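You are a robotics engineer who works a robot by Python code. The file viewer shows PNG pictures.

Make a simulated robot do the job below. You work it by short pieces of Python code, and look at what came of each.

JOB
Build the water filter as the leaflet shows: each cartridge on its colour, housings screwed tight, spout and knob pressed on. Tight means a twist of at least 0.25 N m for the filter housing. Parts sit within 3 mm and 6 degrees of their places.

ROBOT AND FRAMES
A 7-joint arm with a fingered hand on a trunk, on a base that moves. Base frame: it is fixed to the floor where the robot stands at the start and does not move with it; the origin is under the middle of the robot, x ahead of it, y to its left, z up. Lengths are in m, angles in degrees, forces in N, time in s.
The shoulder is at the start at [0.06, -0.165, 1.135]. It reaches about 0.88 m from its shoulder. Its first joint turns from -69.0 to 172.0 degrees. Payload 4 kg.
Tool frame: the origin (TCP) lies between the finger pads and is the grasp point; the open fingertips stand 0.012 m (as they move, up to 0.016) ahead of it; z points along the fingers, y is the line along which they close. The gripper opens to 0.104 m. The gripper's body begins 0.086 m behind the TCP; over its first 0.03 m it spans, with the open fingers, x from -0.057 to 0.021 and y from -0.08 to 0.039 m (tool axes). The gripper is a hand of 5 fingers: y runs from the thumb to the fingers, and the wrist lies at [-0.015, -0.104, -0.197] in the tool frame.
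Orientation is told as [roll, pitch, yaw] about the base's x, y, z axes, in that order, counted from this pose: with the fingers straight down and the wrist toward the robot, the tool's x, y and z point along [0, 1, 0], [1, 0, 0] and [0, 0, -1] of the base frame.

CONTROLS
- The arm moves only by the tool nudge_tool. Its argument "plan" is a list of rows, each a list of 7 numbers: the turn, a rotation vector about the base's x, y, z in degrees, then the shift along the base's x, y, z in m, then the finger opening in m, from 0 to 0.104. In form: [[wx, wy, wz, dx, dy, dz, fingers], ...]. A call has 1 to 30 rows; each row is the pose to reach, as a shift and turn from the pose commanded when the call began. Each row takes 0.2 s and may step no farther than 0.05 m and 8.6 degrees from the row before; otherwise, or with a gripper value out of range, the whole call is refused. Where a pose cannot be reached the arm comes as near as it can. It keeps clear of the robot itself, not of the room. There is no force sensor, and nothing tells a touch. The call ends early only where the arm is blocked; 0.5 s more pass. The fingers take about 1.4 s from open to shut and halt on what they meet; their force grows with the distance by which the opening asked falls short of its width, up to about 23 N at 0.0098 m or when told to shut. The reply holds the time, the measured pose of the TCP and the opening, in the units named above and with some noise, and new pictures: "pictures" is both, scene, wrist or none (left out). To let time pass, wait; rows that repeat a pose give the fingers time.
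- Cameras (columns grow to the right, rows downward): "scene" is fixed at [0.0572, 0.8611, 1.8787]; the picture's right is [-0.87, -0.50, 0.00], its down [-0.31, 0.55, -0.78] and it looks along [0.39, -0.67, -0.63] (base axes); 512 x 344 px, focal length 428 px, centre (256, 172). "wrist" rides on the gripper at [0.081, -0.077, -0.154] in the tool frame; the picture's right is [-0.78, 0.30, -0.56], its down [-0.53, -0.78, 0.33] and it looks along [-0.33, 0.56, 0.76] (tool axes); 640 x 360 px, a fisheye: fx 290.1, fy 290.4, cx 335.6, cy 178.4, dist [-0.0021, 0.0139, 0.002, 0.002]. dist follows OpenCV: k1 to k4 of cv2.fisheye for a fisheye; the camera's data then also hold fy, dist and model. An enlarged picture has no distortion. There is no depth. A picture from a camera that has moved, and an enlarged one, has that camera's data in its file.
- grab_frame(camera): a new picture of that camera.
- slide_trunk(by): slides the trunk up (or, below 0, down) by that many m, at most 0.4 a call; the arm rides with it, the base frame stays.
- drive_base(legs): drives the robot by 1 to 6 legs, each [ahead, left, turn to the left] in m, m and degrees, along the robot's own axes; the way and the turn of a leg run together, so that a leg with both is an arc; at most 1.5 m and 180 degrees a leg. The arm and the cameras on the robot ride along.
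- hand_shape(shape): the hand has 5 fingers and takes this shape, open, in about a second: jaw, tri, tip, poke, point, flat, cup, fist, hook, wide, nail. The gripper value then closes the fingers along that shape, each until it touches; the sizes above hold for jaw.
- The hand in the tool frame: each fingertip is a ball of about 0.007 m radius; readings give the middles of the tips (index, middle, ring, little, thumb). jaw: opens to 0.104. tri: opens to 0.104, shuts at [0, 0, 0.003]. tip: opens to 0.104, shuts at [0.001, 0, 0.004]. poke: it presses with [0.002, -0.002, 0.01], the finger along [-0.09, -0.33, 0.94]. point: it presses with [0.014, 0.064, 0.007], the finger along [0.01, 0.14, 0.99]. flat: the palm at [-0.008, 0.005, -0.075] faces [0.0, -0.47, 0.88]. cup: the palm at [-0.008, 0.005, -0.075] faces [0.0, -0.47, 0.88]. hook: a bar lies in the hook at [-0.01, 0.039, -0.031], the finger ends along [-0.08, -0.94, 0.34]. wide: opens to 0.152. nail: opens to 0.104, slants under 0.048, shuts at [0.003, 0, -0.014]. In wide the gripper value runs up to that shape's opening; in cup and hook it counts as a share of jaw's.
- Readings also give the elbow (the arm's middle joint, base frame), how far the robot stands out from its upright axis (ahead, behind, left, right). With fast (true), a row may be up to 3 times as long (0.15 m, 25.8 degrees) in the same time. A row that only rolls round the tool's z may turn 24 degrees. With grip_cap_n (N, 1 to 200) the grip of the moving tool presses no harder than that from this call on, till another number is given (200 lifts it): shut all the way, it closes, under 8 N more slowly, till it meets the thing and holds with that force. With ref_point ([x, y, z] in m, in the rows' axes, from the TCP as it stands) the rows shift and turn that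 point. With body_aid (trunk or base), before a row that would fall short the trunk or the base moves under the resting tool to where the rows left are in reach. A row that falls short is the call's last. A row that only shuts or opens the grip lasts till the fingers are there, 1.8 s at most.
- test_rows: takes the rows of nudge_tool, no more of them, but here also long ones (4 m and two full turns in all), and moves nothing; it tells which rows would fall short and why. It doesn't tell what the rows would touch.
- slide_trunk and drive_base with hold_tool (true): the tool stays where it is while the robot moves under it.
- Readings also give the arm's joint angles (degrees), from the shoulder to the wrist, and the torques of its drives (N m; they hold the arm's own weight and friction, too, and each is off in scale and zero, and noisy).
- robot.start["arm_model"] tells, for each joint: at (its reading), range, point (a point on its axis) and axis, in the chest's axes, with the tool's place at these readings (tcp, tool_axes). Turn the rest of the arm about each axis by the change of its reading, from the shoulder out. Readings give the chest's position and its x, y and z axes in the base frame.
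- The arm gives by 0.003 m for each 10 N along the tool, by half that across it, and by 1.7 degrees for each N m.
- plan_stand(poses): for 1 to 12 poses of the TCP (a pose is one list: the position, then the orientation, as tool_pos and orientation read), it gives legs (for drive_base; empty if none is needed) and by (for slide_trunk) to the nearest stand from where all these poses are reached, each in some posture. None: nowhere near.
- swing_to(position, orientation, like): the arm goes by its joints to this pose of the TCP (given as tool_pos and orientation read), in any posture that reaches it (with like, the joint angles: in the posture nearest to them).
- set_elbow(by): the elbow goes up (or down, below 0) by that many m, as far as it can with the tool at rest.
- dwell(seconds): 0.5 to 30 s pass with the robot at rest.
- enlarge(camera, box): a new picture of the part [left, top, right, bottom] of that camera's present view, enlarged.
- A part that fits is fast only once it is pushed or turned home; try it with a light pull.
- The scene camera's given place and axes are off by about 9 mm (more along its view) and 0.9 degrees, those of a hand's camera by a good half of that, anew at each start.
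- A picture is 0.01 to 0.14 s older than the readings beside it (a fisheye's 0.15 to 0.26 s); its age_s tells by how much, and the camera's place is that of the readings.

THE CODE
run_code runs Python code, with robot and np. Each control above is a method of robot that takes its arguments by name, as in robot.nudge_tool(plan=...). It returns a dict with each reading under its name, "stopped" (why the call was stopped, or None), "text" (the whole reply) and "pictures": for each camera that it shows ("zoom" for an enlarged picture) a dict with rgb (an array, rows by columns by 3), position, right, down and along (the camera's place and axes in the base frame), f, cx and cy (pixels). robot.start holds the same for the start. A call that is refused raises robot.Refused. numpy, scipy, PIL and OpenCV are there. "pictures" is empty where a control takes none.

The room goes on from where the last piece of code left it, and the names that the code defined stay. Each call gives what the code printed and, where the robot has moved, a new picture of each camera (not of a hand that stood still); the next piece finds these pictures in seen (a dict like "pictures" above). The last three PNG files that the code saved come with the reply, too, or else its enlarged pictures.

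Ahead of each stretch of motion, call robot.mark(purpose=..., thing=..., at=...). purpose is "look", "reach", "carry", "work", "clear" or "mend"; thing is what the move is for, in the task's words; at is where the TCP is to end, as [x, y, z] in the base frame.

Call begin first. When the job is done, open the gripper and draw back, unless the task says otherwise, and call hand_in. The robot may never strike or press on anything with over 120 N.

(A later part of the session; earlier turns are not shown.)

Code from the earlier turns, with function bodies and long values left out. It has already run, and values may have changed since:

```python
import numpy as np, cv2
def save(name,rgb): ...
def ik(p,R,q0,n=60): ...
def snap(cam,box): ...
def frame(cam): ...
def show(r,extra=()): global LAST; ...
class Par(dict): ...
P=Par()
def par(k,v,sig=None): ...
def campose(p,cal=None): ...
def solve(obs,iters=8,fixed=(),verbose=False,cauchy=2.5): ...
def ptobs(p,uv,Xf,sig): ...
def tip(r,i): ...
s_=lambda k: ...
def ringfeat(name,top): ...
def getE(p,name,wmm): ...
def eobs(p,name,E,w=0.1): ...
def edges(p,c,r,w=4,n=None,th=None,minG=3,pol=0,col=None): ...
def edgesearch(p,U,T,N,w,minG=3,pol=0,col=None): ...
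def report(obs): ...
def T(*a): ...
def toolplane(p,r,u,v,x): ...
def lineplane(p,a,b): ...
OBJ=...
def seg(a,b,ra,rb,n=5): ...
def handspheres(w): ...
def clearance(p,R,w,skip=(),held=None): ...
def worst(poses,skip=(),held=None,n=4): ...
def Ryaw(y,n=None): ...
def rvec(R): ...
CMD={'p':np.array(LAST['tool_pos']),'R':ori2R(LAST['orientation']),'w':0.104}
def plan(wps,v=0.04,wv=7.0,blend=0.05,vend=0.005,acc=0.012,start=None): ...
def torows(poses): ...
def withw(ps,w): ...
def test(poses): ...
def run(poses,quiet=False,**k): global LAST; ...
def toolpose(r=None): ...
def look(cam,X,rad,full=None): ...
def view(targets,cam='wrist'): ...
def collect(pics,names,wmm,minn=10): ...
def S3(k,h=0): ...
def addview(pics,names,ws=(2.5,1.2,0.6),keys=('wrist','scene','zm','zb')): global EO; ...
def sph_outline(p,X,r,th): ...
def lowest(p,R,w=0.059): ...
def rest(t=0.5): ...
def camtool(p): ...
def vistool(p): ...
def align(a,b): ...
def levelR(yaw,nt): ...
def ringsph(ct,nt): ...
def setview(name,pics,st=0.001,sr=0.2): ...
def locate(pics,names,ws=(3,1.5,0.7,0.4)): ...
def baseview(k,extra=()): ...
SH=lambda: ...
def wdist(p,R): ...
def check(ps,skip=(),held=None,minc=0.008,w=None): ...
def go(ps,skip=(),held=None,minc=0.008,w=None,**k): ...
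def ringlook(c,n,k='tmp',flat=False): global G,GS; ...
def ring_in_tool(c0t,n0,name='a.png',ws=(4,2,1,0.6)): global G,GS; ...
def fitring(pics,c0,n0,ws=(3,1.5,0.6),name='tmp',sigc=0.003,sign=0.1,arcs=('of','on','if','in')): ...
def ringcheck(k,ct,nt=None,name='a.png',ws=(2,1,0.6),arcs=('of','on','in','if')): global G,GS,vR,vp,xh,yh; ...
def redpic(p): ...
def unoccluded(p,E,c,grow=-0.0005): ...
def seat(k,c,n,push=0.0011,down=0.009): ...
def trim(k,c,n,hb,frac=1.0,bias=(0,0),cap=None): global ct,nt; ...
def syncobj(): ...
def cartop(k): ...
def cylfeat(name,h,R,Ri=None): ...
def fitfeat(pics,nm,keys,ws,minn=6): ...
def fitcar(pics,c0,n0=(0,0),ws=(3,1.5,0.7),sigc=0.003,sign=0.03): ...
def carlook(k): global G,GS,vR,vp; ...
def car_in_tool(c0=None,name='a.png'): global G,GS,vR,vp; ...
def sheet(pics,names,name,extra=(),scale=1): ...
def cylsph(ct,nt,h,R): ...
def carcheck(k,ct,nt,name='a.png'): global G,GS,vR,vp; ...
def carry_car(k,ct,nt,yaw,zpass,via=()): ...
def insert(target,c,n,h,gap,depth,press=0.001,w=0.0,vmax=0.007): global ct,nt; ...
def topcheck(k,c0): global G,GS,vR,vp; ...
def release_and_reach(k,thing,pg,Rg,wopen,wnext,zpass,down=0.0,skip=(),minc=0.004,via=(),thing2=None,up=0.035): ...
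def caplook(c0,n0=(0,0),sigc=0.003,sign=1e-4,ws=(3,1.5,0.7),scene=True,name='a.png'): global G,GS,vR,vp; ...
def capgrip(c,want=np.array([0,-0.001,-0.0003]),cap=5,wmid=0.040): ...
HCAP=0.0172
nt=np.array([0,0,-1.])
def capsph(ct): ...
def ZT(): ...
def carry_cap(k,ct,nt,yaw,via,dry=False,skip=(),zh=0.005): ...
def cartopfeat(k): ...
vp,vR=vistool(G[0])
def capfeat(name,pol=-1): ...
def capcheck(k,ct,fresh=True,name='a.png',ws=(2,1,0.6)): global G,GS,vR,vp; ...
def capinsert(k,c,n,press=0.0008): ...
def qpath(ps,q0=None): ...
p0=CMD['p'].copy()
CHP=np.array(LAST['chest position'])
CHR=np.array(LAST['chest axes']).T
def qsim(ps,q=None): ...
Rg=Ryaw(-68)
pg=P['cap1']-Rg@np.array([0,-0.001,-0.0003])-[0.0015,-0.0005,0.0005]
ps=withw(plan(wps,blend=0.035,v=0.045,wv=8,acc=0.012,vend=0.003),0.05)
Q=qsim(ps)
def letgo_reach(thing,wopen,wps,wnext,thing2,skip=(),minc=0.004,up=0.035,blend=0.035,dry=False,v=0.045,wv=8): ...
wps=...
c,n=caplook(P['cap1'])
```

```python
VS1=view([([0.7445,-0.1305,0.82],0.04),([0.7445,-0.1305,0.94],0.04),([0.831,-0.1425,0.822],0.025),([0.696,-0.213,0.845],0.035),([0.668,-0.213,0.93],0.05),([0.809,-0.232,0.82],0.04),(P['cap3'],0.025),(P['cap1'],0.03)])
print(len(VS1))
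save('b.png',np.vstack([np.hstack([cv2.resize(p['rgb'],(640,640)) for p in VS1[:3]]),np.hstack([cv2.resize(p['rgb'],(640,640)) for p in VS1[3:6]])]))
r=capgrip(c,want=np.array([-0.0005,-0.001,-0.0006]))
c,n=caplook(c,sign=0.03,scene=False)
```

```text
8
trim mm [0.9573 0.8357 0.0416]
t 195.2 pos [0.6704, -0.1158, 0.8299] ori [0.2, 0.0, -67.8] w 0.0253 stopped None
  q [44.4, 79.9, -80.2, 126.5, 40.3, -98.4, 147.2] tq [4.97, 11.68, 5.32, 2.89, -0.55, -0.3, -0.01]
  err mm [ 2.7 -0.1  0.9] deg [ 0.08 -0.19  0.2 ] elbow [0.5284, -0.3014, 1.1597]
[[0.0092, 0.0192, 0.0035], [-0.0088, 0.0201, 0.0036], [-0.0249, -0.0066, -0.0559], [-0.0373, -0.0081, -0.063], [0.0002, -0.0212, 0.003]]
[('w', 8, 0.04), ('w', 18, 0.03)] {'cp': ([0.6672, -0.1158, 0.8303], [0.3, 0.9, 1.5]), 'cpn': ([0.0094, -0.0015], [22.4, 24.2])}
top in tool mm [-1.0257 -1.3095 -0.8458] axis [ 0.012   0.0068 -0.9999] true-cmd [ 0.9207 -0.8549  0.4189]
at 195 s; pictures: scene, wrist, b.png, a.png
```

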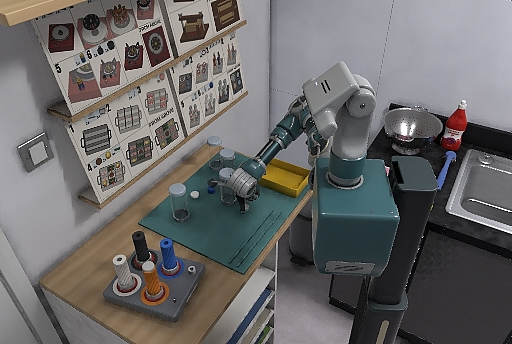

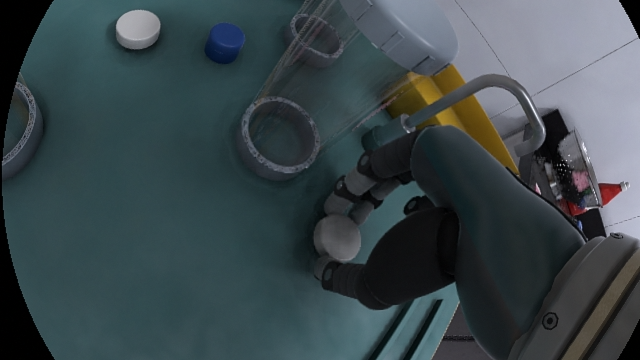

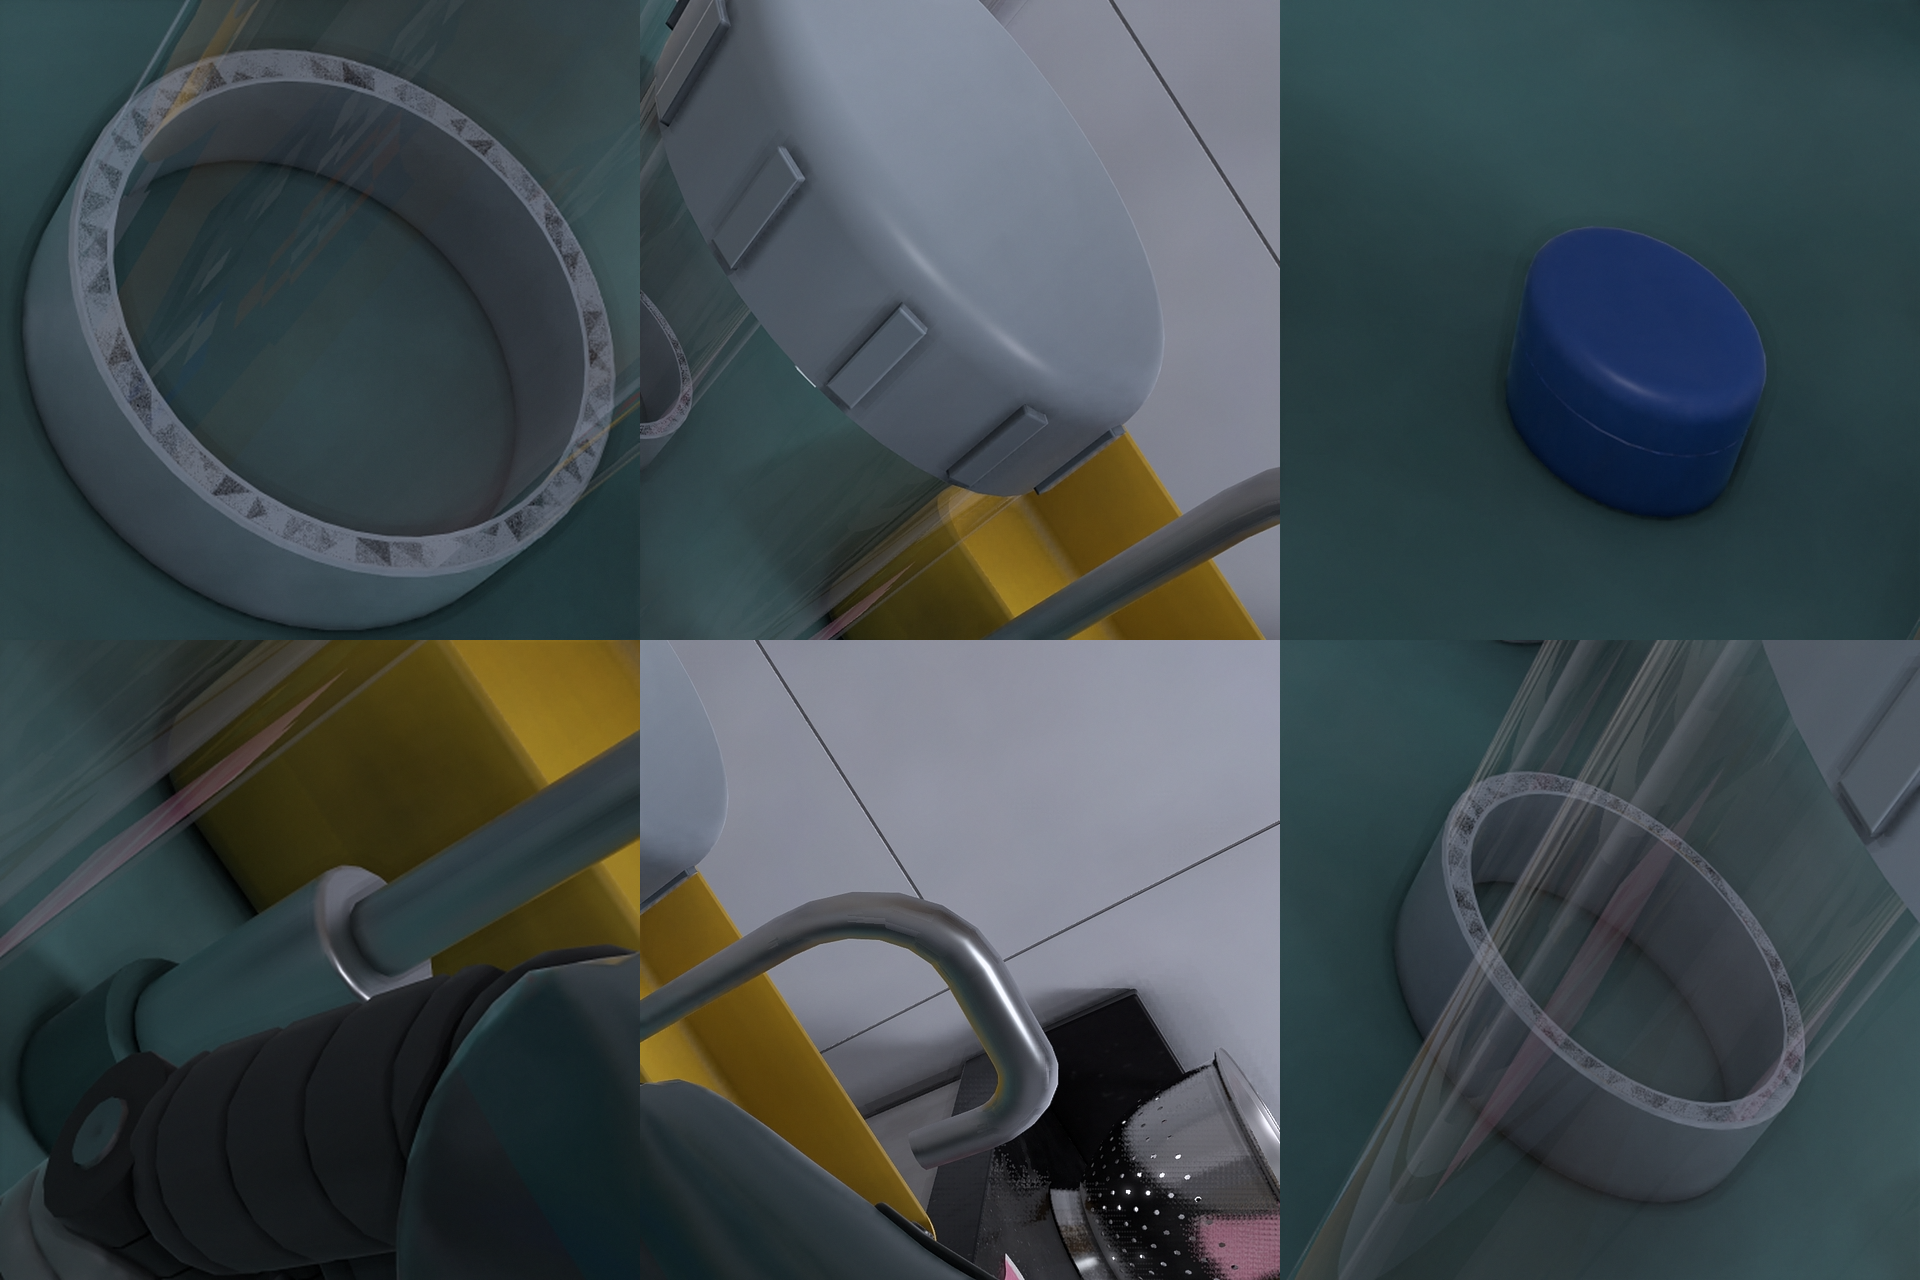

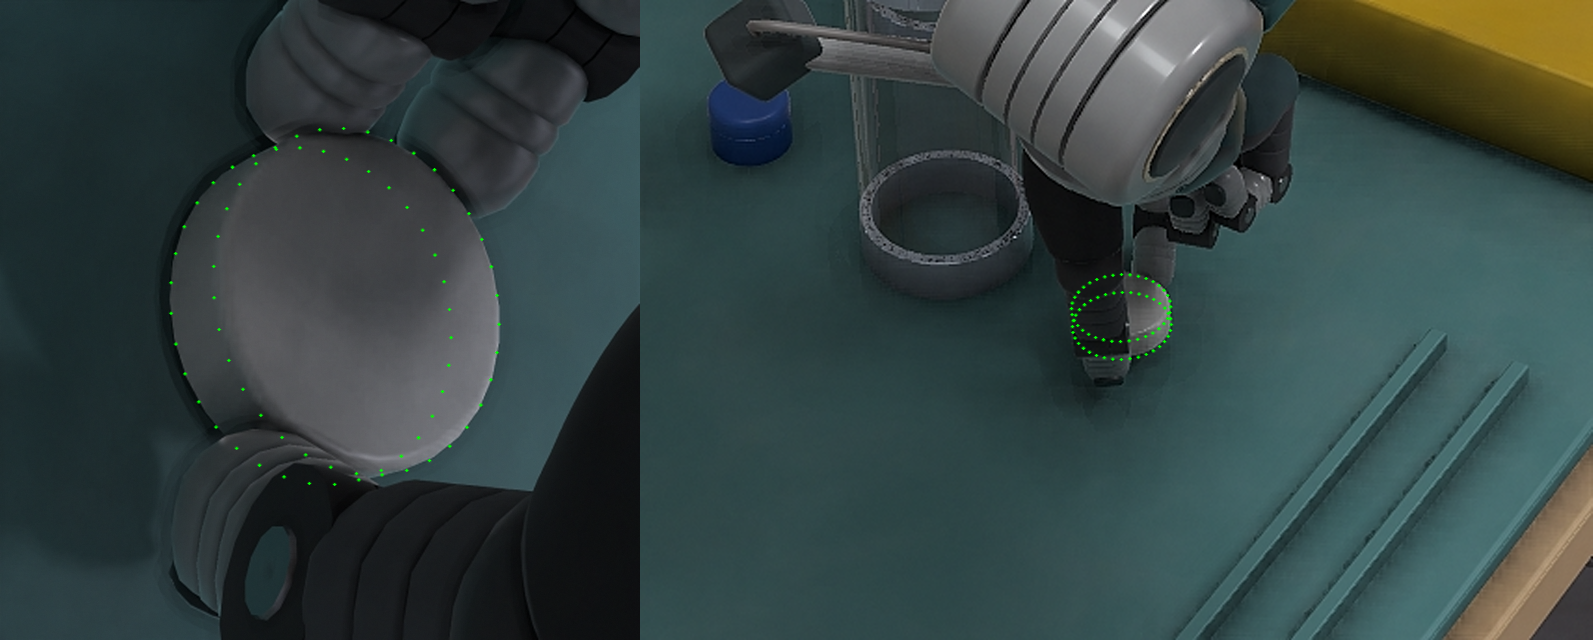

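```python
def carry_cap(k,ct,nt,yaw,via,dry=False,skip=(),zh=0.005,minc=0.008):
    Rp=levelR(yaw,nt); ph=np.r_[P['S'+k],ZT()+zh+HCAP]-Rp@ct-[0.0015,-0.0008,0.001]
    wp=list(via)+[(ph+[0,0,0.028],Rp),(ph,Rp)]
    ps=withw(plan(wp,blend=0.035,v=0.044,wv=8,acc=0.009,vend=0.003),0.0)
    Q=qsim(ps); print(Q.min(0).round(),Q.max(0).round())
    check(ps,held=capsph(ct),skip=['car'+k]+list(skip),w=0.028,minc=minc)
    if dry: return
    robot.mark(purpose='carry',thing='white cap',at=list(map(float,ph-[0,0,0.013])))
    return run(ps+[ps[-1]])
ct=np.array([-0.001,-0.001,-0.0005]); p0=CMD['p'].copy(); del OBJ['cap1']
r=carry_cap('w',ct,nt,28,[(p0+[0,0,0.035],CMD['R']),(np.array([0.672,-0.03,0.905]),Ryaw(-50)),(np.array([0.745,0.17,1.005]),Ryaw(10))])
print(r['fingertips'])
c,n=capcheck('w',ct)
```

```text
[  44.   29.  -82.   93.   41. -109.   63.    0.] [ 81.  82. -74. 136.  50. -74. 146.   0.]
21 rows; clear [('h1', (0.0133, 2, 8)), ('spout4', (0.035, 0, 54)), ('cark', (0.0352, 14, 67))] wrist dist 0.287..0.485 every row is in reach
t 199.7 pos [0.7917, 0.3525, 0.974] ori [0.8, 0.2, 28.0] w 0.0257 stopped None
  q [75.5, 28.3, -77.2, 92.9, 45.8, -76.9, 61.5] tq [13.71, 0.73, 7.77, 2.63, -0.88, 0.41, -0.02]
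  err mm [ 1.1  1.3 -0. ] deg [ 0.1   0.14 -0.  ] elbow [0.6693, -0.0273, 1.1407]
[[0.0092, 0.0192, 0.0035], [-0.0088, 0.0201, 0.0036], [-0.025, -0.0056, -0.0643], [-0.0368, -0.006, -0.0689], [0.0002, -0.0212, 0.003]]
{'v79': (9, 0.041)}
v79 [ 0.0011 -0.0011  0.002  -0.0011 -0.0029 -0.0004] [0.0005 0.0004 0.0002 0.0014 0.0018 0.0005]
[('w', 8, 0.11), ('w', 18, 0.04), ('ww', 23, 0.05), ('s', 8, np.float64(0.67)), ('s', 21, np.float64(0.15)), ('sw', 25, np.float64(0.24))] {'cp': ([0.7941, 0.3494, 0.9744], [0.3, 0.2, 0.5]), 'cpn': ([0.0088, -0.0202], [17.2, 21.7]), 'Tw': ([0.7912, 0.3497, 0.9533], [0.2, 0.1, 0.3])}
plug offset mm [2.7181 0.0913 3.8917] top offset [ 2.8701 -0.2562 21.0875] cartridge top vs socket [-0.48    0.6095] in tool [-2.1627  1.3211  1.3102] true-cmd [ 1.3122 -0.5246  1.6605]
at 200 s; pictures: scene, wrist, a.png
```

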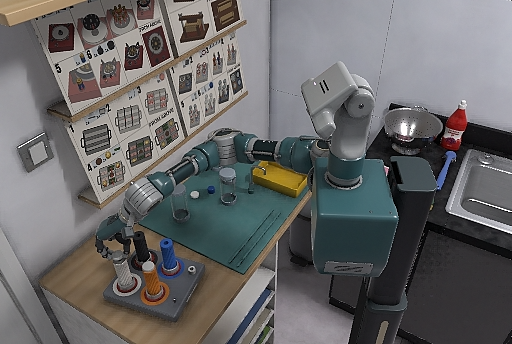

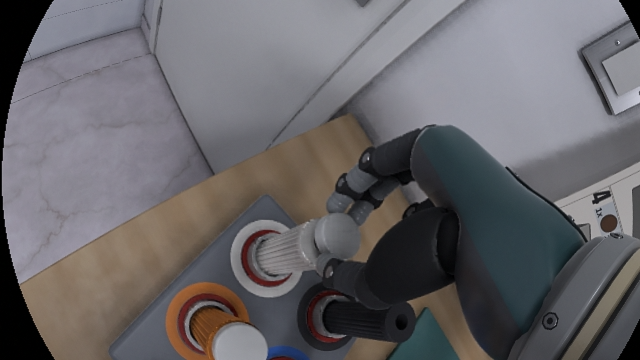

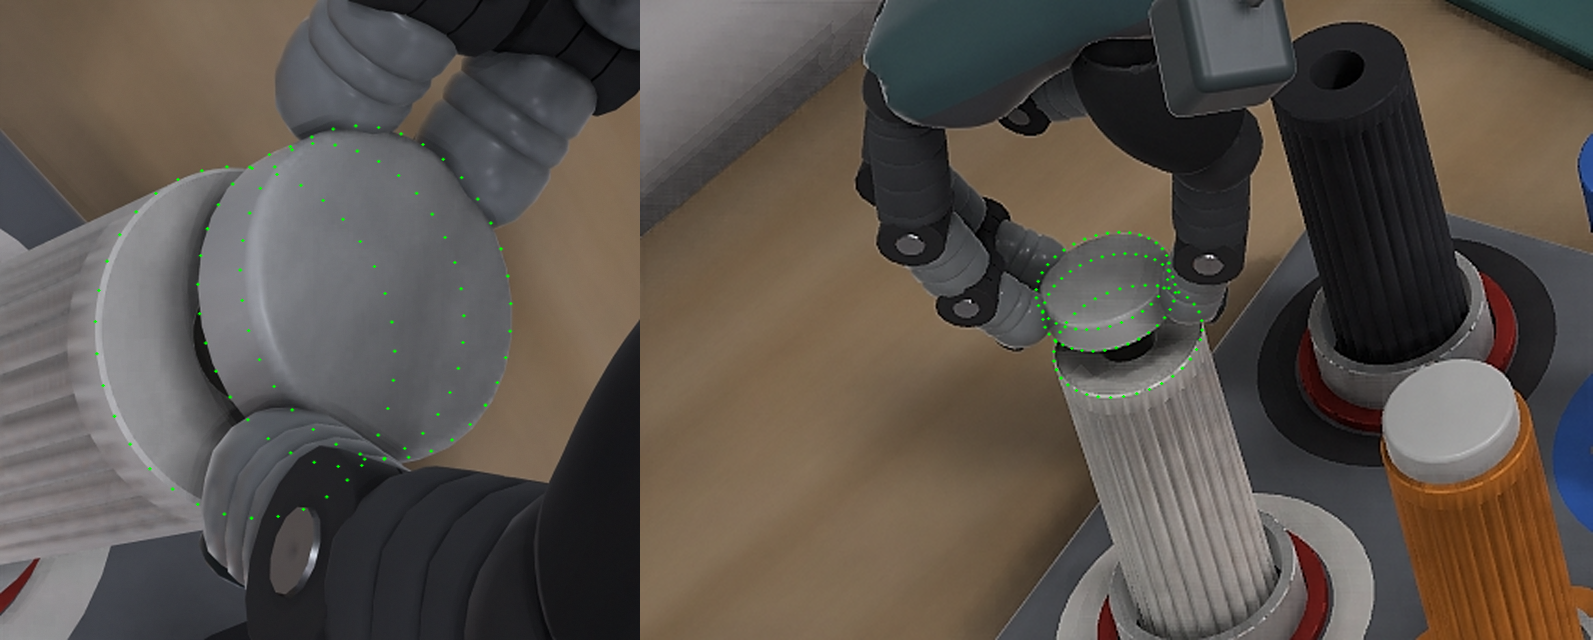

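```python
c=c+np.array([-0.0005,0.0002,0.0007])
r=capinsert('w',c,n); print(r['fingertips'])
c,n=capcheck('w',ct)
```

```text
t 201.6 pos [0.7906, 0.3522, 0.9624] ori [0.4, 0.1, 27.8] w 0.0245 stopped None
  q [74.4, 28.1, -77.8, 92.8, 44.2, -76.3, 62.1] tq [12.14, -0.04, 6.26, 1.87, -0.21, 0.24, -0.09]
  err mm [2.3 0.9 2.2] deg [ 0.38  0.12 -0.2 ] elbow [0.6661, -0.029, 1.1381]
[[0.0078, 0.0185, 0.0042], [-0.0088, 0.0188, 0.0023], [-0.025, -0.0056, -0.0643], [-0.0368, -0.006, -0.0689], [0.0009, -0.0211, 0.0027]]
{'v80': (9, 0.039)}
v80 [-0.0002 -0.0009  0.0002 -0.0009  0.0001  0.0003] [0.0005 0.0004 0.0002 0.0014 0.0018 0.0005]
[('w', 7, 0.15), ('w', 18, 0.04), ('ww', 18, 0.04), ('s', 11, np.float64(0.14)), ('s', 15, np.float64(0.78)), ('sw', 22, np.float64(0.05))] {'cp': ([0.7912, 0.3495, 0.9617], [0.5, 0.2, 0.8]), 'cpn': ([-0.0585, 0.06], [23.0, 27.4]), 'Tw': ([0.7915, 0.3488, 0.9534], [0.2, 0.1, 0.3])}
plug offset mm [ 0.7496 -0.4085 -8.7697] top offset [-0.2548  0.6225  8.3699] cartridge top vs socket [-0.2282 -0.2215] in tool [-1.4999  0.603   0.7869] true-cmd [ 1.7494 -0.7786  2.3499]
at 202 s; pictures: scene, wrist, a.png
```

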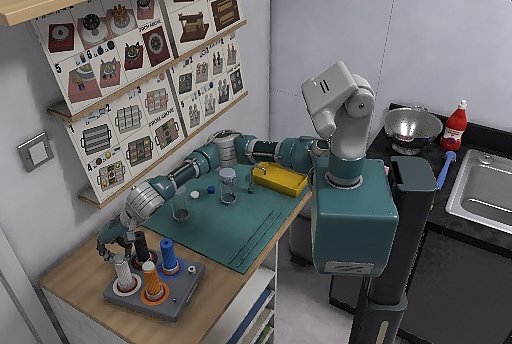

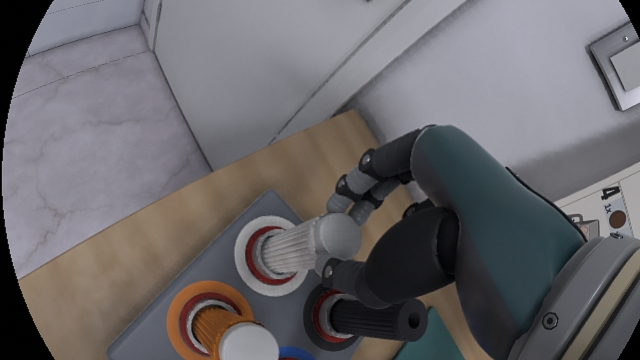

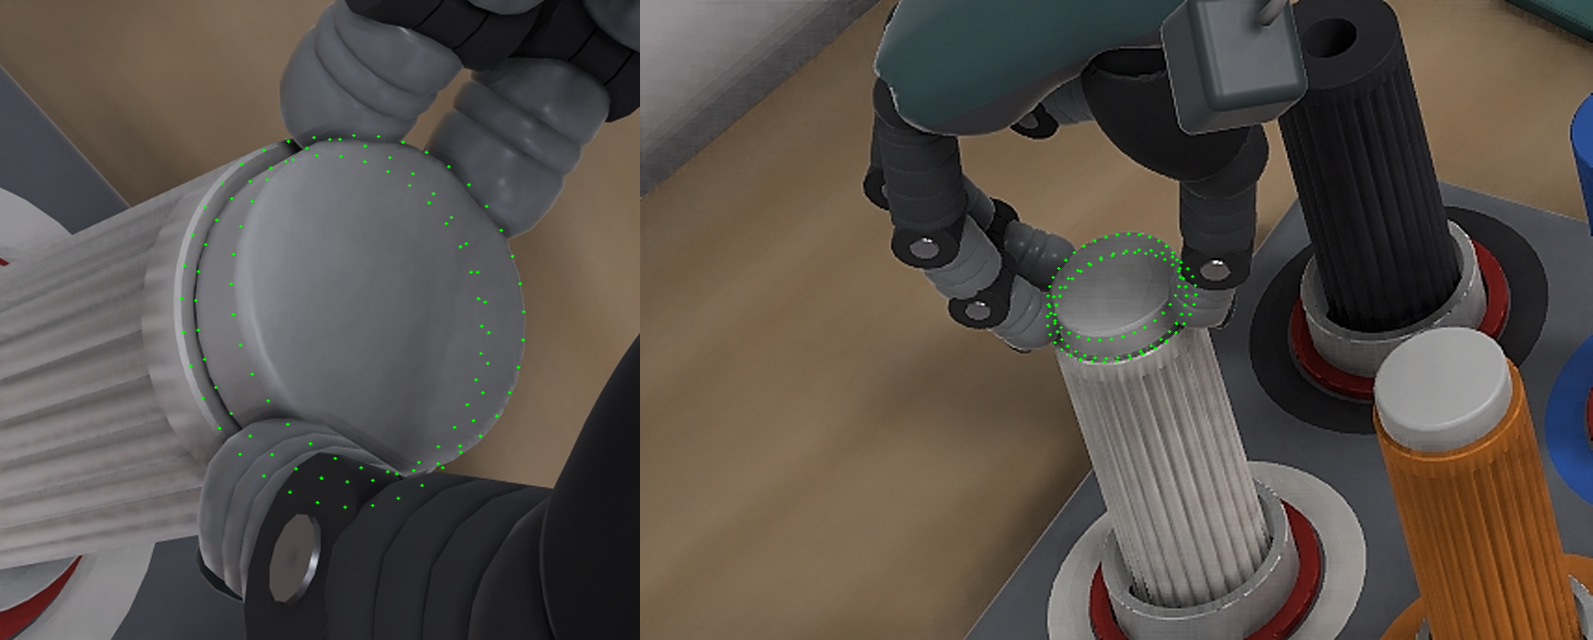

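```python
OBJ['carw'][3]=ZT()+0.009
p0=CMD['p'].copy(); Rg=Ryaw(38); pg=P['cap3']-Rg@np.array([-0.0005,-0.001,-0.0006])-[0.0015,-0.0005,0.0005]
wps=[(np.r_[p0[:2],1.003],CMD['R']),(np.r_[pg[:2],0.995],Rg),(pg,Rg)]
r=letgo_reach('white cap',0.05,wps,0.05,'white cap',skip=['carw'],blend=0.045)
c,n=caplook(P['cap3'])
```

```text
[ 51.  29. -78.  86.  45. -79. -13.   0.] [ 78.  87. -71. 108.  93. -27.  62.   0.]
19 rows; clear [('cap3', (0.0069, 17, 20)), ('knob', (0.0151, 17, 20)), ('h1', (0.0182, 18, 59))] wrist dist 0.419..0.512 every row is in reach
t 207.6 pos [0.8652, -0.0872, 0.8265] ori [-0.1, -0.2, 38.1] w 0.0503 stopped None
  q [53.9, 79.5, -80.3, 86.4, 92.2, -26.8, -11.2] tq [7.29, 12.08, 7.52, 0.48, 0.17, 0.63, -0.06]
  err mm [ 0.8 -1.1 -2.1] deg [ 0.04 -0.22  0.1 ] elbow [0.538, -0.297, 1.1699]
[('w', 30, 0.05), ('w', 30, 0.03), ('s', 22, np.float64(0.52)), ('s', 20, np.float64(0.5))] {'cp': ([0.866, -0.0858, 0.831], [0.2, 0.1, 0.3]), 'cpn': ([-0.0, 0.0], [0.1, 0.1])}
top in tool mm [ 0.9523 -0.2212 -1.736 ] axis [-0.0002  0.0031 -1.    ] true-cmd [ 2.3951 -0.2926  0.5839]
at 208 s; pictures: scene, wrist, a.png
```

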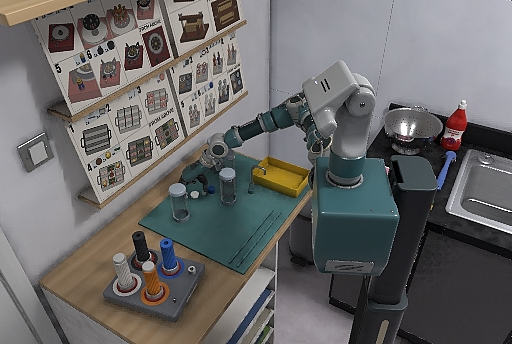

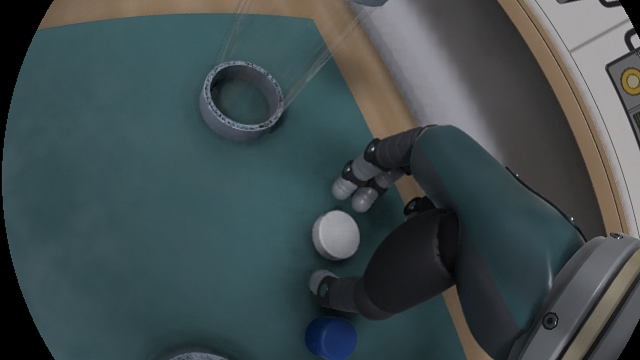

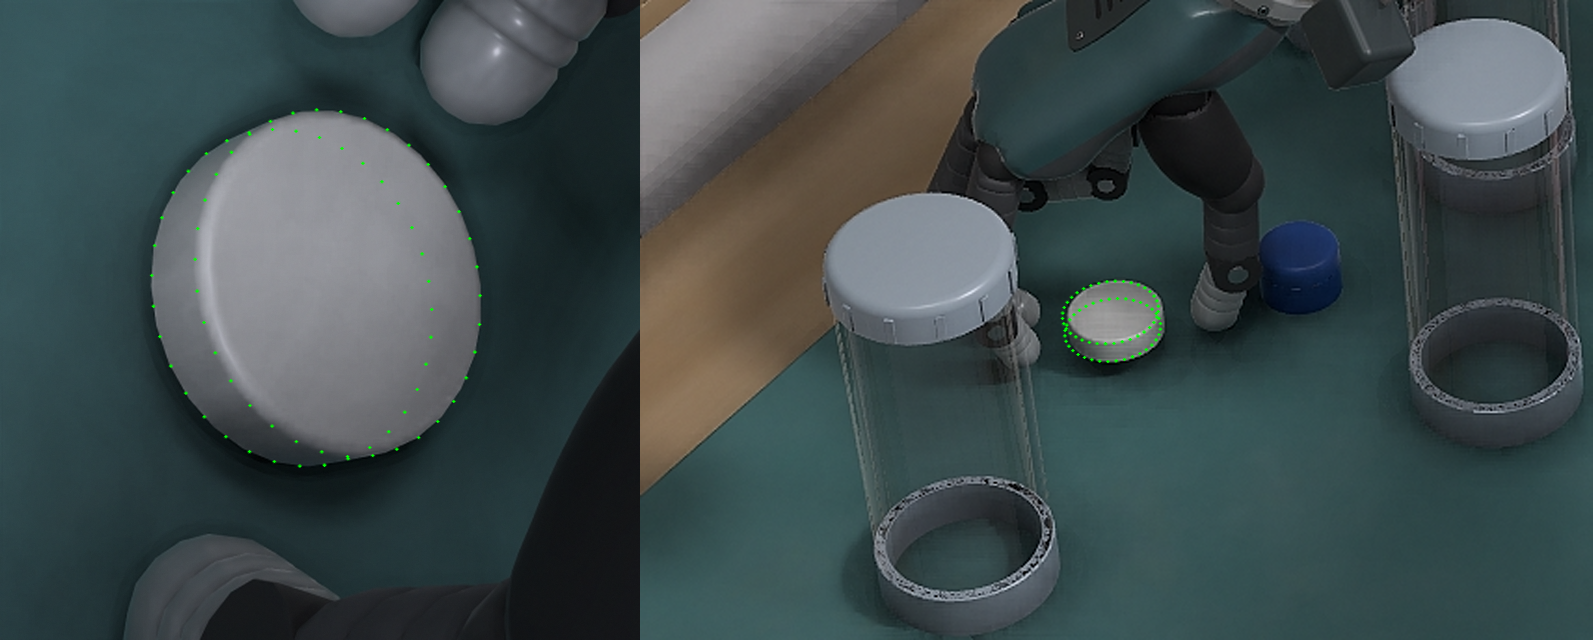

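```python
VS3=view([([0.845,0.025,0.82],0.04),([0.831,-0.1425,0.822],0.025),(P['cap3'],0.03)])
r=capgrip(c,want=np.array([-0.0005,-0.0005,-0.0008]))
c,n=caplook(c,sign=0.03,scene=False,name='b.png')
assert 0.02<r['width']<0.03
ct=vR.T@(c-vp); ct=0.5*ct+0.5*np.array([-0.001,-0.0005,0.0]); p0=CMD['p'].copy(); del OBJ['cap3']
r=carry_cap('k',ct,nt,33,[(np.r_[p0[:2],1.003],CMD['R'])])
print(r['fingertips'])
c,n=capcheck('k',ct)
```

```text
trim mm [-0.6782  1.3137  0.9366]
t 210.0 pos [0.8649, -0.0862, 0.83] ori [-0.1, -0.2, 38.1] w 0.0278 stopped None
  q [53.9, 79.6, -80.3, 86.7, 91.7, -26.9, -10.6] tq [7.28, 12.55, 7.41, 0.28, 0.14, 0.63, -0.05]
  err mm [ 1.2 -1.4  0.4] deg [ 0.04 -0.22  0.1 ] elbow [0.5377, -0.2963, 1.1728]
[[0.0096, 0.0202, 0.0039], [-0.0083, 0.0197, 0.0042], [-0.0249, -0.0062, -0.0567], [-0.0358, -0.0078, -0.0627], [0.0006, -0.021, 0.0031]]
[('w', 12, 0.03), ('w', 19, 0.03)] {'cp': ([0.8647, -0.088, 0.8307], [0.9, 0.1, 1.3]), 'cpn': ([-0.0063, 0.0034], [23.2, 21.3])}
top in tool mm [-1.1366 -1.2184 -0.8356] axis [ 0.0052 -0.0011 -1.    ] true-cmd [ 1.3073 -1.5609  0.2375]
[ 54.  44. -79.  87.  51. -74. -12.   0.] [ 73.  87. -66. 108.  93. -28.  50.   0.]
18 rows; clear [('h1', (0.0244, 0, 59)), ('knob', (0.0258, 0, 20)), ('h4', (0.0352, 7, 67))] wrist dist 0.422..0.505 every row is in reach
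t 214.0 pos [0.8089, 0.257, 0.9749] ori [0.2, -0.1, 33.0] w 0.0243 stopped None
  q [73.2, 44.2, -75.1, 102.3, 50.7, -70.8, 51.3] tq [12.28, 2.47, 7.83, 2.55, -0.78, 0.43, -0.02]
  err mm [2.1 0.1 0.8] deg [ 0.22 -0.23 -0.  ] elbow [0.6565, -0.1242, 1.1478]
[[0.0084, 0.0191, 0.0042], [-0.0083, 0.0197, 0.0042], [-0.0247, -0.0062, -0.0614], [-0.037, -0.0056, -0.0684], [0.0015, -0.0207, 0.003]]
{'v84': (16, 0.038)}
v84 [-0.0001  0.0002 -0.0006  0.      0.0007 -0.0003] [0.0005 0.0004 0.0002 0.0015 0.0017 0.0004]
[('w', 7, 0.04), ('w', 19, 0.04), ('wk', 25, 0.05), ('s', 13, np.float64(0.08)), ('s', 21, np.float64(0.04)), ('sk', 25, np.float64(0.26))] {'cp': ([0.8092, 0.2546, 0.9737], [0.3, 0.2, 0.4]), 'cpn': ([0.0104, -0.0087], [14.5, 20.0]), 'Tk': ([0.8078, 0.2544, 0.9532], [0.2, 0.1, 0.3])}
plug offset mm [1.1851 0.3561 3.3672] top offset [ 1.3638  0.2067 20.5656] cartridge top vs socket [-0.2934 -0.3083] in tool [-1.3891  0.0235  0.4881] true-cmd [ 1.6574 -1.1151  0.1133]
at 214 s; pictures: scene, wrist, b.png, a.png
```

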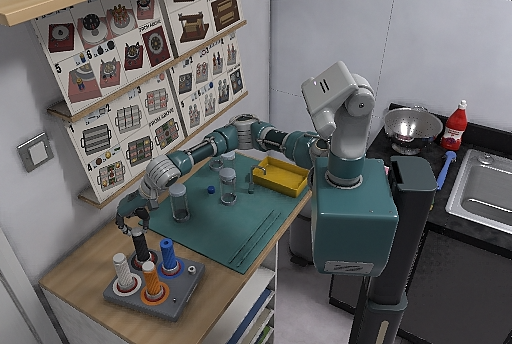

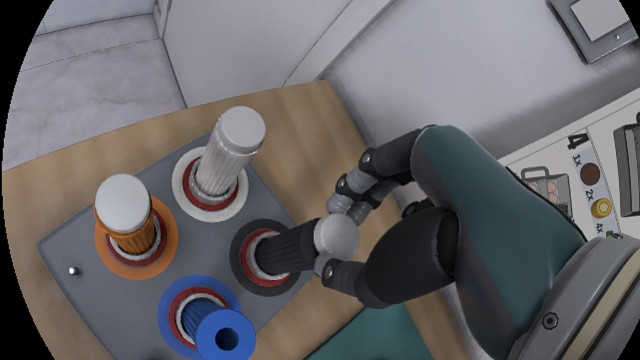

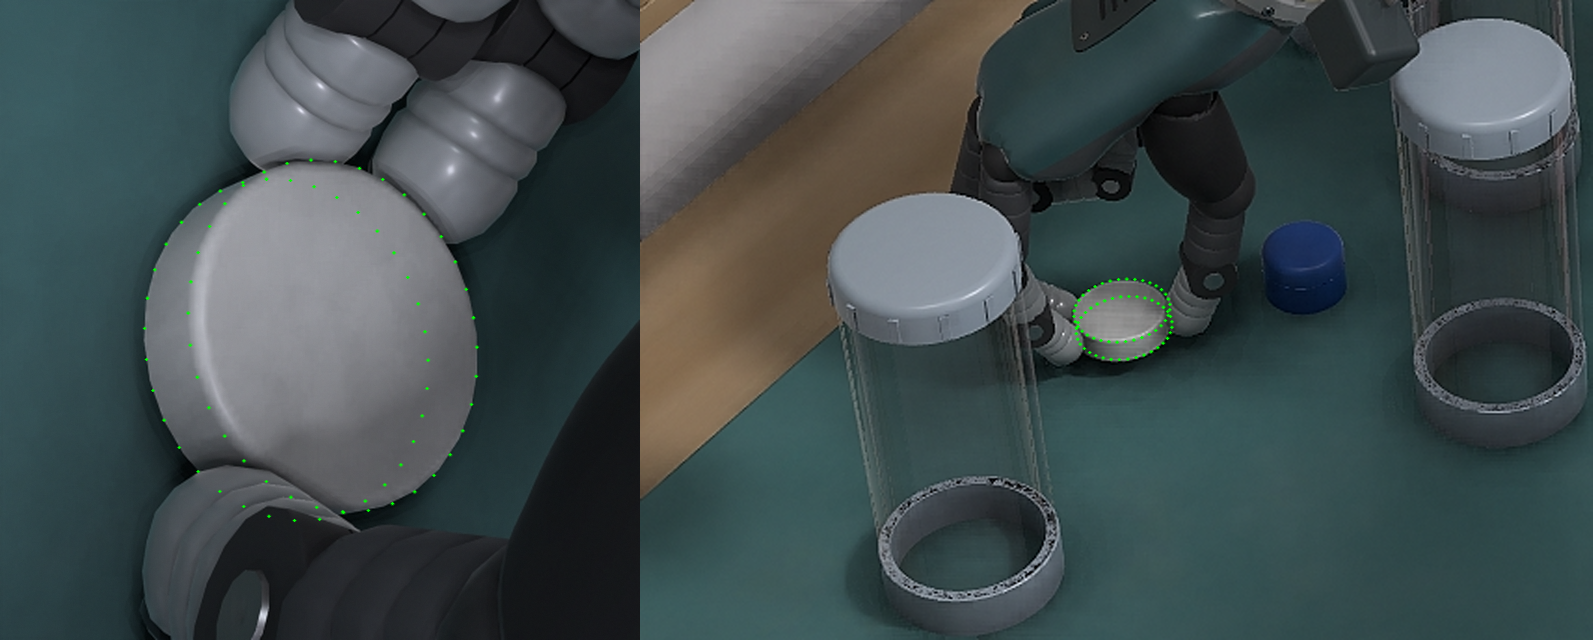

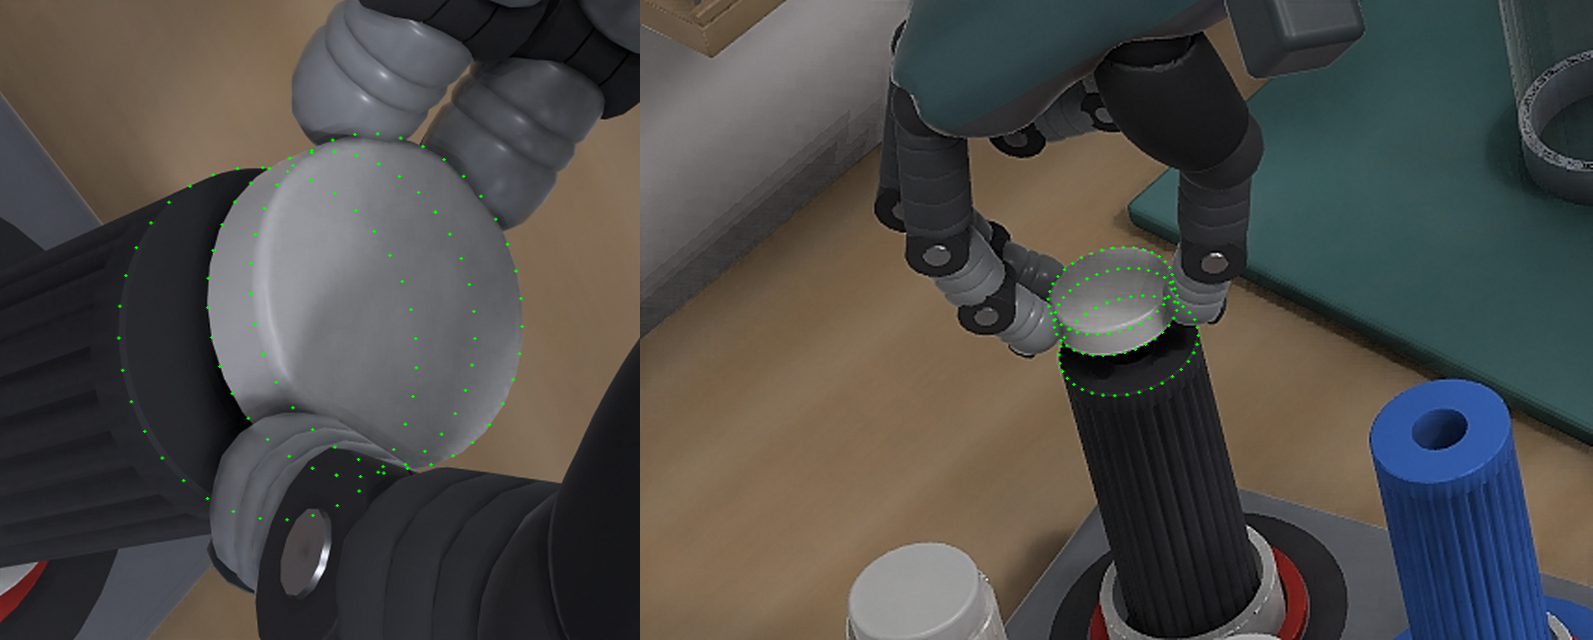

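```python
r=capinsert('k',c,n); print(r['fingertips'])
c,n=capcheck('k',ct)
OBJ['cark'][3]=ZT()+0.009
p0=CMD['p'].copy()
for y in (0,10,20):
    Rg=Ryaw(y); pg=P['cap4']-Rg@np.array([-0.0005,-0.001,-0.0006])-[0.0015,-0.0005,0.0]
    wps=[(np.r_[p0[:2],1.003],CMD['R']),(np.r_[pg[:2],0.998],Rg),(pg,Rg)]
    letgo_reach('white cap',0.05,wps,0.052,'white cap',skip=['cark'],blend=0.045,dry=True,v=0.048)
```

```text
t 215.8 pos [0.807, 0.2572, 0.9629] ori [-0.1, -0.2, 33.1] w 0.0254 stopped None
  q [72.1, 44.1, -75.5, 102.3, 49.2, -70.2, 51.8] tq [11.04, 1.33, 6.69, 1.55, -0.43, 0.29, -0.1]
  err mm [1.6 0.5 1.4] deg [ 0.27 -0.18  0.1 ] elbow [0.6527, -0.1218, 1.1443]
[[0.0084, 0.0191, 0.0042], [-0.0088, 0.0187, 0.004], [-0.0245, -0.0055, -0.0636], [-0.036, -0.0063, -0.0683], [0.0014, -0.0217, 0.0026]]
{'v85': (16, 0.041)}
v85 [ 0.0006  0.0001 -0.0007 -0.0009 -0.0002 -0.0014] [0.0004 0.0004 0.0002 0.0015 0.0017 0.0004]
[('w', 7, 0.03), ('w', 18, 0.03), ('wk', 19, 0.03), ('s', 13, np.float64(0.16)), ('s', 22, np.float64(0.04)), ('sk', 22, np.float64(0.75))] {'cp': ([0.8075, 0.2545, 0.9639], [0.3, 0.2, 0.4]), 'cpn': ([-0.0092, 0.0172], [15.2, 21.2]), 'Tk': ([0.8076, 0.2544, 0.9534], [0.2, 0.1, 0.3])}
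plug offset mm [ 0.0613 -0.1711 -6.753 ] top offset [-0.0974  0.124  10.4437] cartridge top vs socket [-0.5604 -0.3228] in tool [-1.2836 -0.2782 -0.2111] true-cmd [ 1.6053 -0.9311  2.1819]
[ 51.  45. -90.  63.  51. -73. -16.   0.] [ 75. 101. -70. 113. 121. -20.  51.   0.]
22 rows; clear [('cap4', (0.008, 20, 0)), ('h3', (0.0221, 21, 46)), ('h2', (0.0247, 21, 65))] wrist dist 0.400..0.584 every row is in reach
[ 50.  45. -92.  57.  51. -73. -45.   0.] [ 75. 100. -70. 112. 142. -25.  51.   0.]
22 rows; clear [('cap4', (0.008, 20, 0)), ('h3', (0.0178, 21, 9)), ('h2', (0.0334, 21, 65))] wrist dist 0.403..0.598 every row is in reach
[ 46.  45. -91.  51.  51. -73. -63.   0.] [ 75.  99. -70. 111. 152. -34.  51.   0.]
22 rows; clear [('cap4', (0.008, 21, 10)), ('h3', (0.0131, 21, 9)), ('carb', (0.0386, 0, 20))] wrist dist 0.405..0.613 every row is in reach
at 216 s; pictures: scene, wrist, a.png
```

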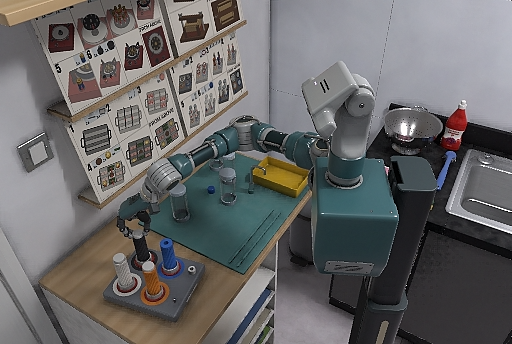

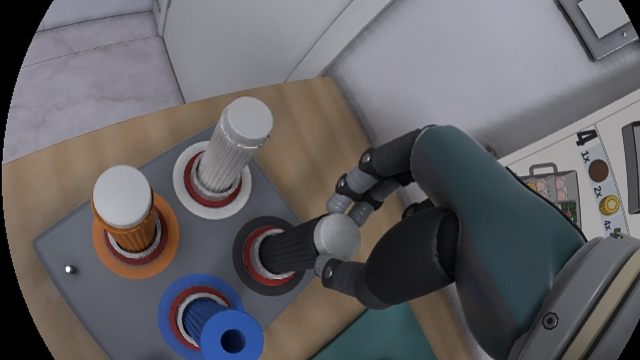

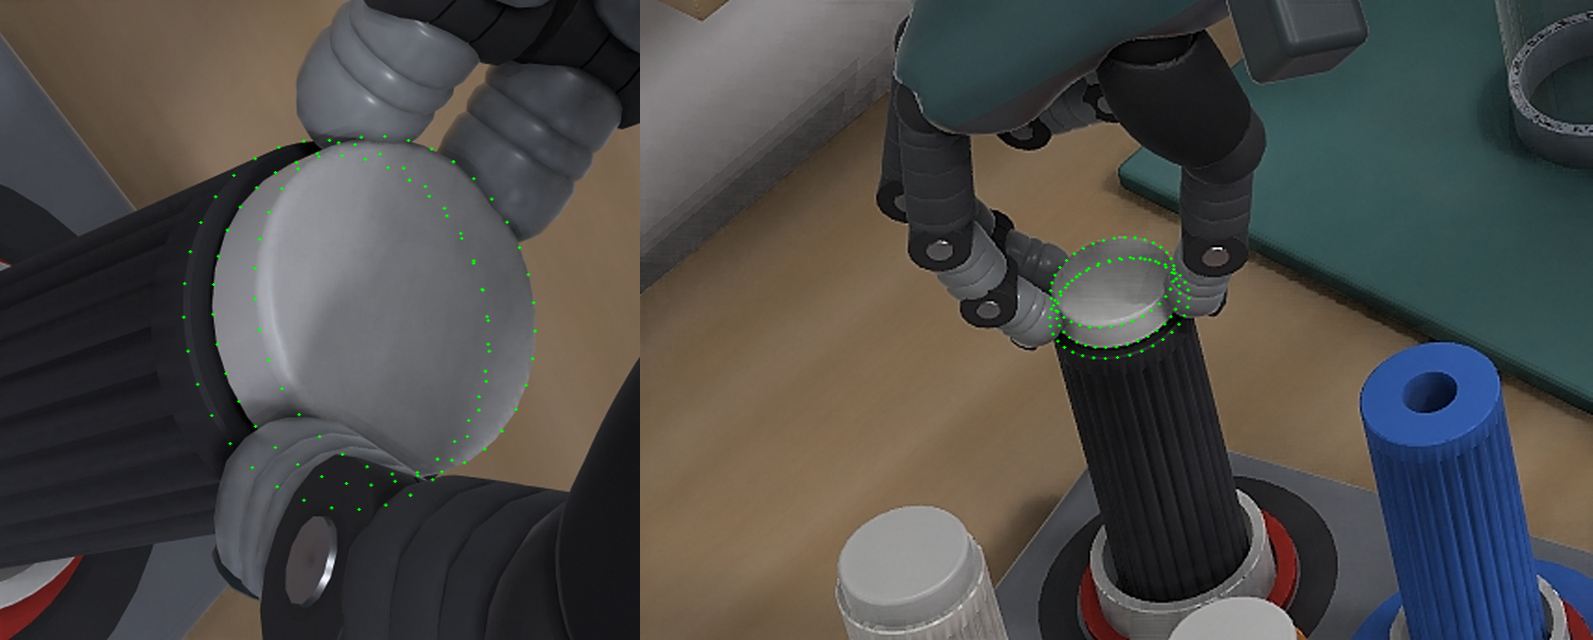

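```python
robot.mark(purpose='clear',thing='white cap',at=list(map(float,CMD['p']+[0,0,0.035])))
r=run([(CMD['p'],CMD['R'],0.05)],grip_cap_n=12)
c,n=capcheck('k',ct+[0,0,0.001])
```

```text
t 217.5 pos [0.8067, 0.2563, 0.9607] ori [-0.3, 0.0, 33.1] w 0.0498 stopped None
  q [72.0, 44.1, -75.6, 102.3, 49.1, -70.1, 51.8] tq [12.75, 2.22, 8.02, 2.13, -0.65, 0.4, -0.01]
  err mm [ 1.3 -0.4 -0.8] deg [-0.   -0.12  0.1 ] elbow [0.6563, -0.125, 1.1414]
{'v86': (16, 0.035)}
v86 [ 0.0006 -0.0005  0.      0.0002 -0.0001 -0.001 ] [0.0004 0.0004 0.0002 0.0015 0.0017 0.0004]
[('w', 25, 0.02), ('w', 27, 0.03), ('wk', 22, 0.12), ('s', 30, np.float64(0.11)), ('s', 30, np.float64(0.06)), ('sk', 24, np.float64(0.13))] {'cp': ([0.8077, 0.2543, 0.9617], [0.2, 0.1, 0.3]), 'cpn': ([-0.0123, 0.0056], [11.0, 14.3]), 'Tk': ([0.8098, 0.2544, 0.9535], [0.2, 0.2, 0.3])}
plug offset mm [-1.9411 -0.2251 -9.0196] top offset [-2.1518 -0.1286  8.1789] cartridge top vs socket [ 1.6871 -0.2982] in tool [-1.4555 -0.172  -0.341 ] true-cmd [ 1.6149 -1.0742 -0.1391]
at 218 s; pictures: scene, wrist, a.png
```

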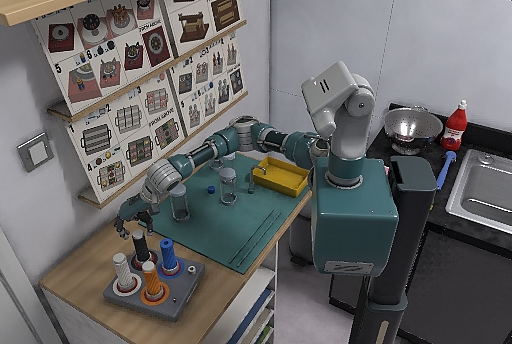

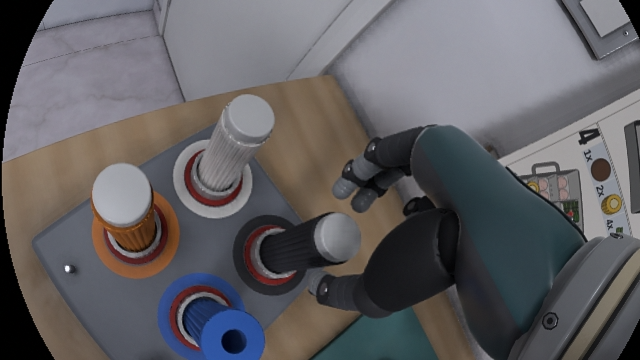

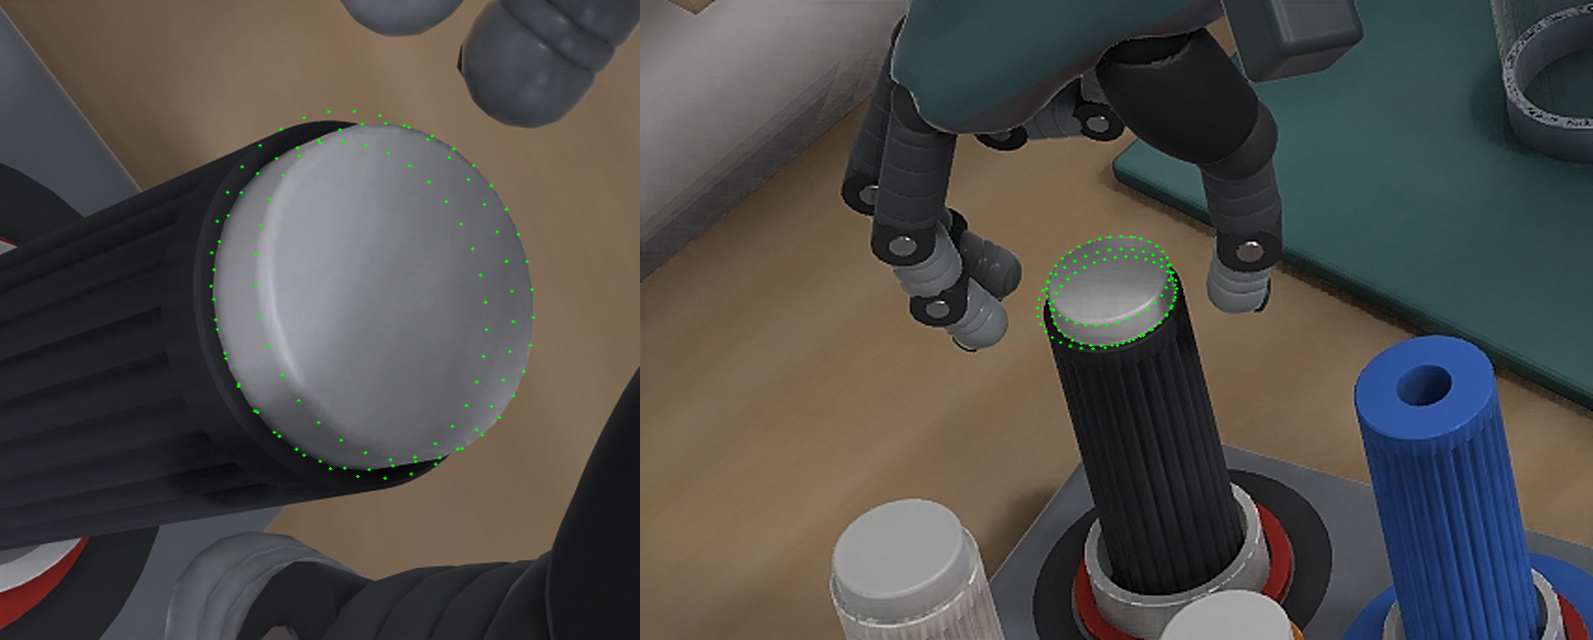

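```python
def reach(wps,w,thing,skip=(),minc=0.004,blend=0.045,v=0.048,wv=8,dry=False,w0=None,n0=3):
    ps=withw(plan(wps,blend=blend,v=v,wv=wv,acc=0.012,vend=0.003),w)
    if w0 is not None: ps=[(p,R,w0 if i<n0 else w) for i,(p,R,_) in enumerate(ps)]
    Q=qsim(ps); print(Q.min(0).round(),Q.max(0).round()); check(ps,skip=skip,minc=minc)
    if dry: return
    robot.mark(purpose='reach',thing=thing,at=list(map(float,wps[-1][0]))); return run(ps)
p0=CMD['p'].copy(); Rg=Ryaw(2); pg=P['cap4']-Rg@np.array([-0.0005,-0.001,-0.0006])-[0.0015,-0.0008,-0.0005]
r=reach([(np.r_[p0[:2],1.003],CMD['R']),(np.r_[pg[:2],0.998],Rg),(pg,Rg)],0.054,'white cap',skip=['cark'])
c,n=caplook(P['cap4'],scene=False,ws=(4,2.5,1.2,0.7))
```

```text
[ 51.  45. -91.  62.  51. -73. -23.   0.] [ 75. 101. -70. 113. 125. -21.  51.   0.]
22 rows; clear [('cap4', (0.0091, 21, 0)), ('h3', (0.0209, 18, 46)), ('h2', (0.0262, 21, 65))] wrist dist 0.401..0.586 every row is in reach
t 223.1 pos [0.8724, -0.3541, 0.8287] ori [0.0, -0.1, 2.1] w 0.0527 stopped None
  q [53.9, 89.3, -90.4, 64.3, 120.0, -20.9, -17.9] tq [4.75, 16.78, 6.17, -3.35, 0.31, 0.56, -0.07]
  err mm [ 0.9  1.1 -1. ] deg [ 0.  -0.1  0.1] elbow [0.4989, -0.3238, 1.1995]
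[('w', 30, 0.05), ('w', 30, 0.02)] {'cp': ([0.8751, -0.3543, 0.8309], [0.2, 0.2, 0.3]), 'cpn': ([-0.0, 0.0], [0.1, 0.1])}
top in tool mm [-0.1809  2.0877 -1.0676] axis [ 0.0017 -0.001  -1.    ] true-cmd [1.5372 0.9466 0.1604]
at 223 s; pictures: scene, wrist, a.png
```

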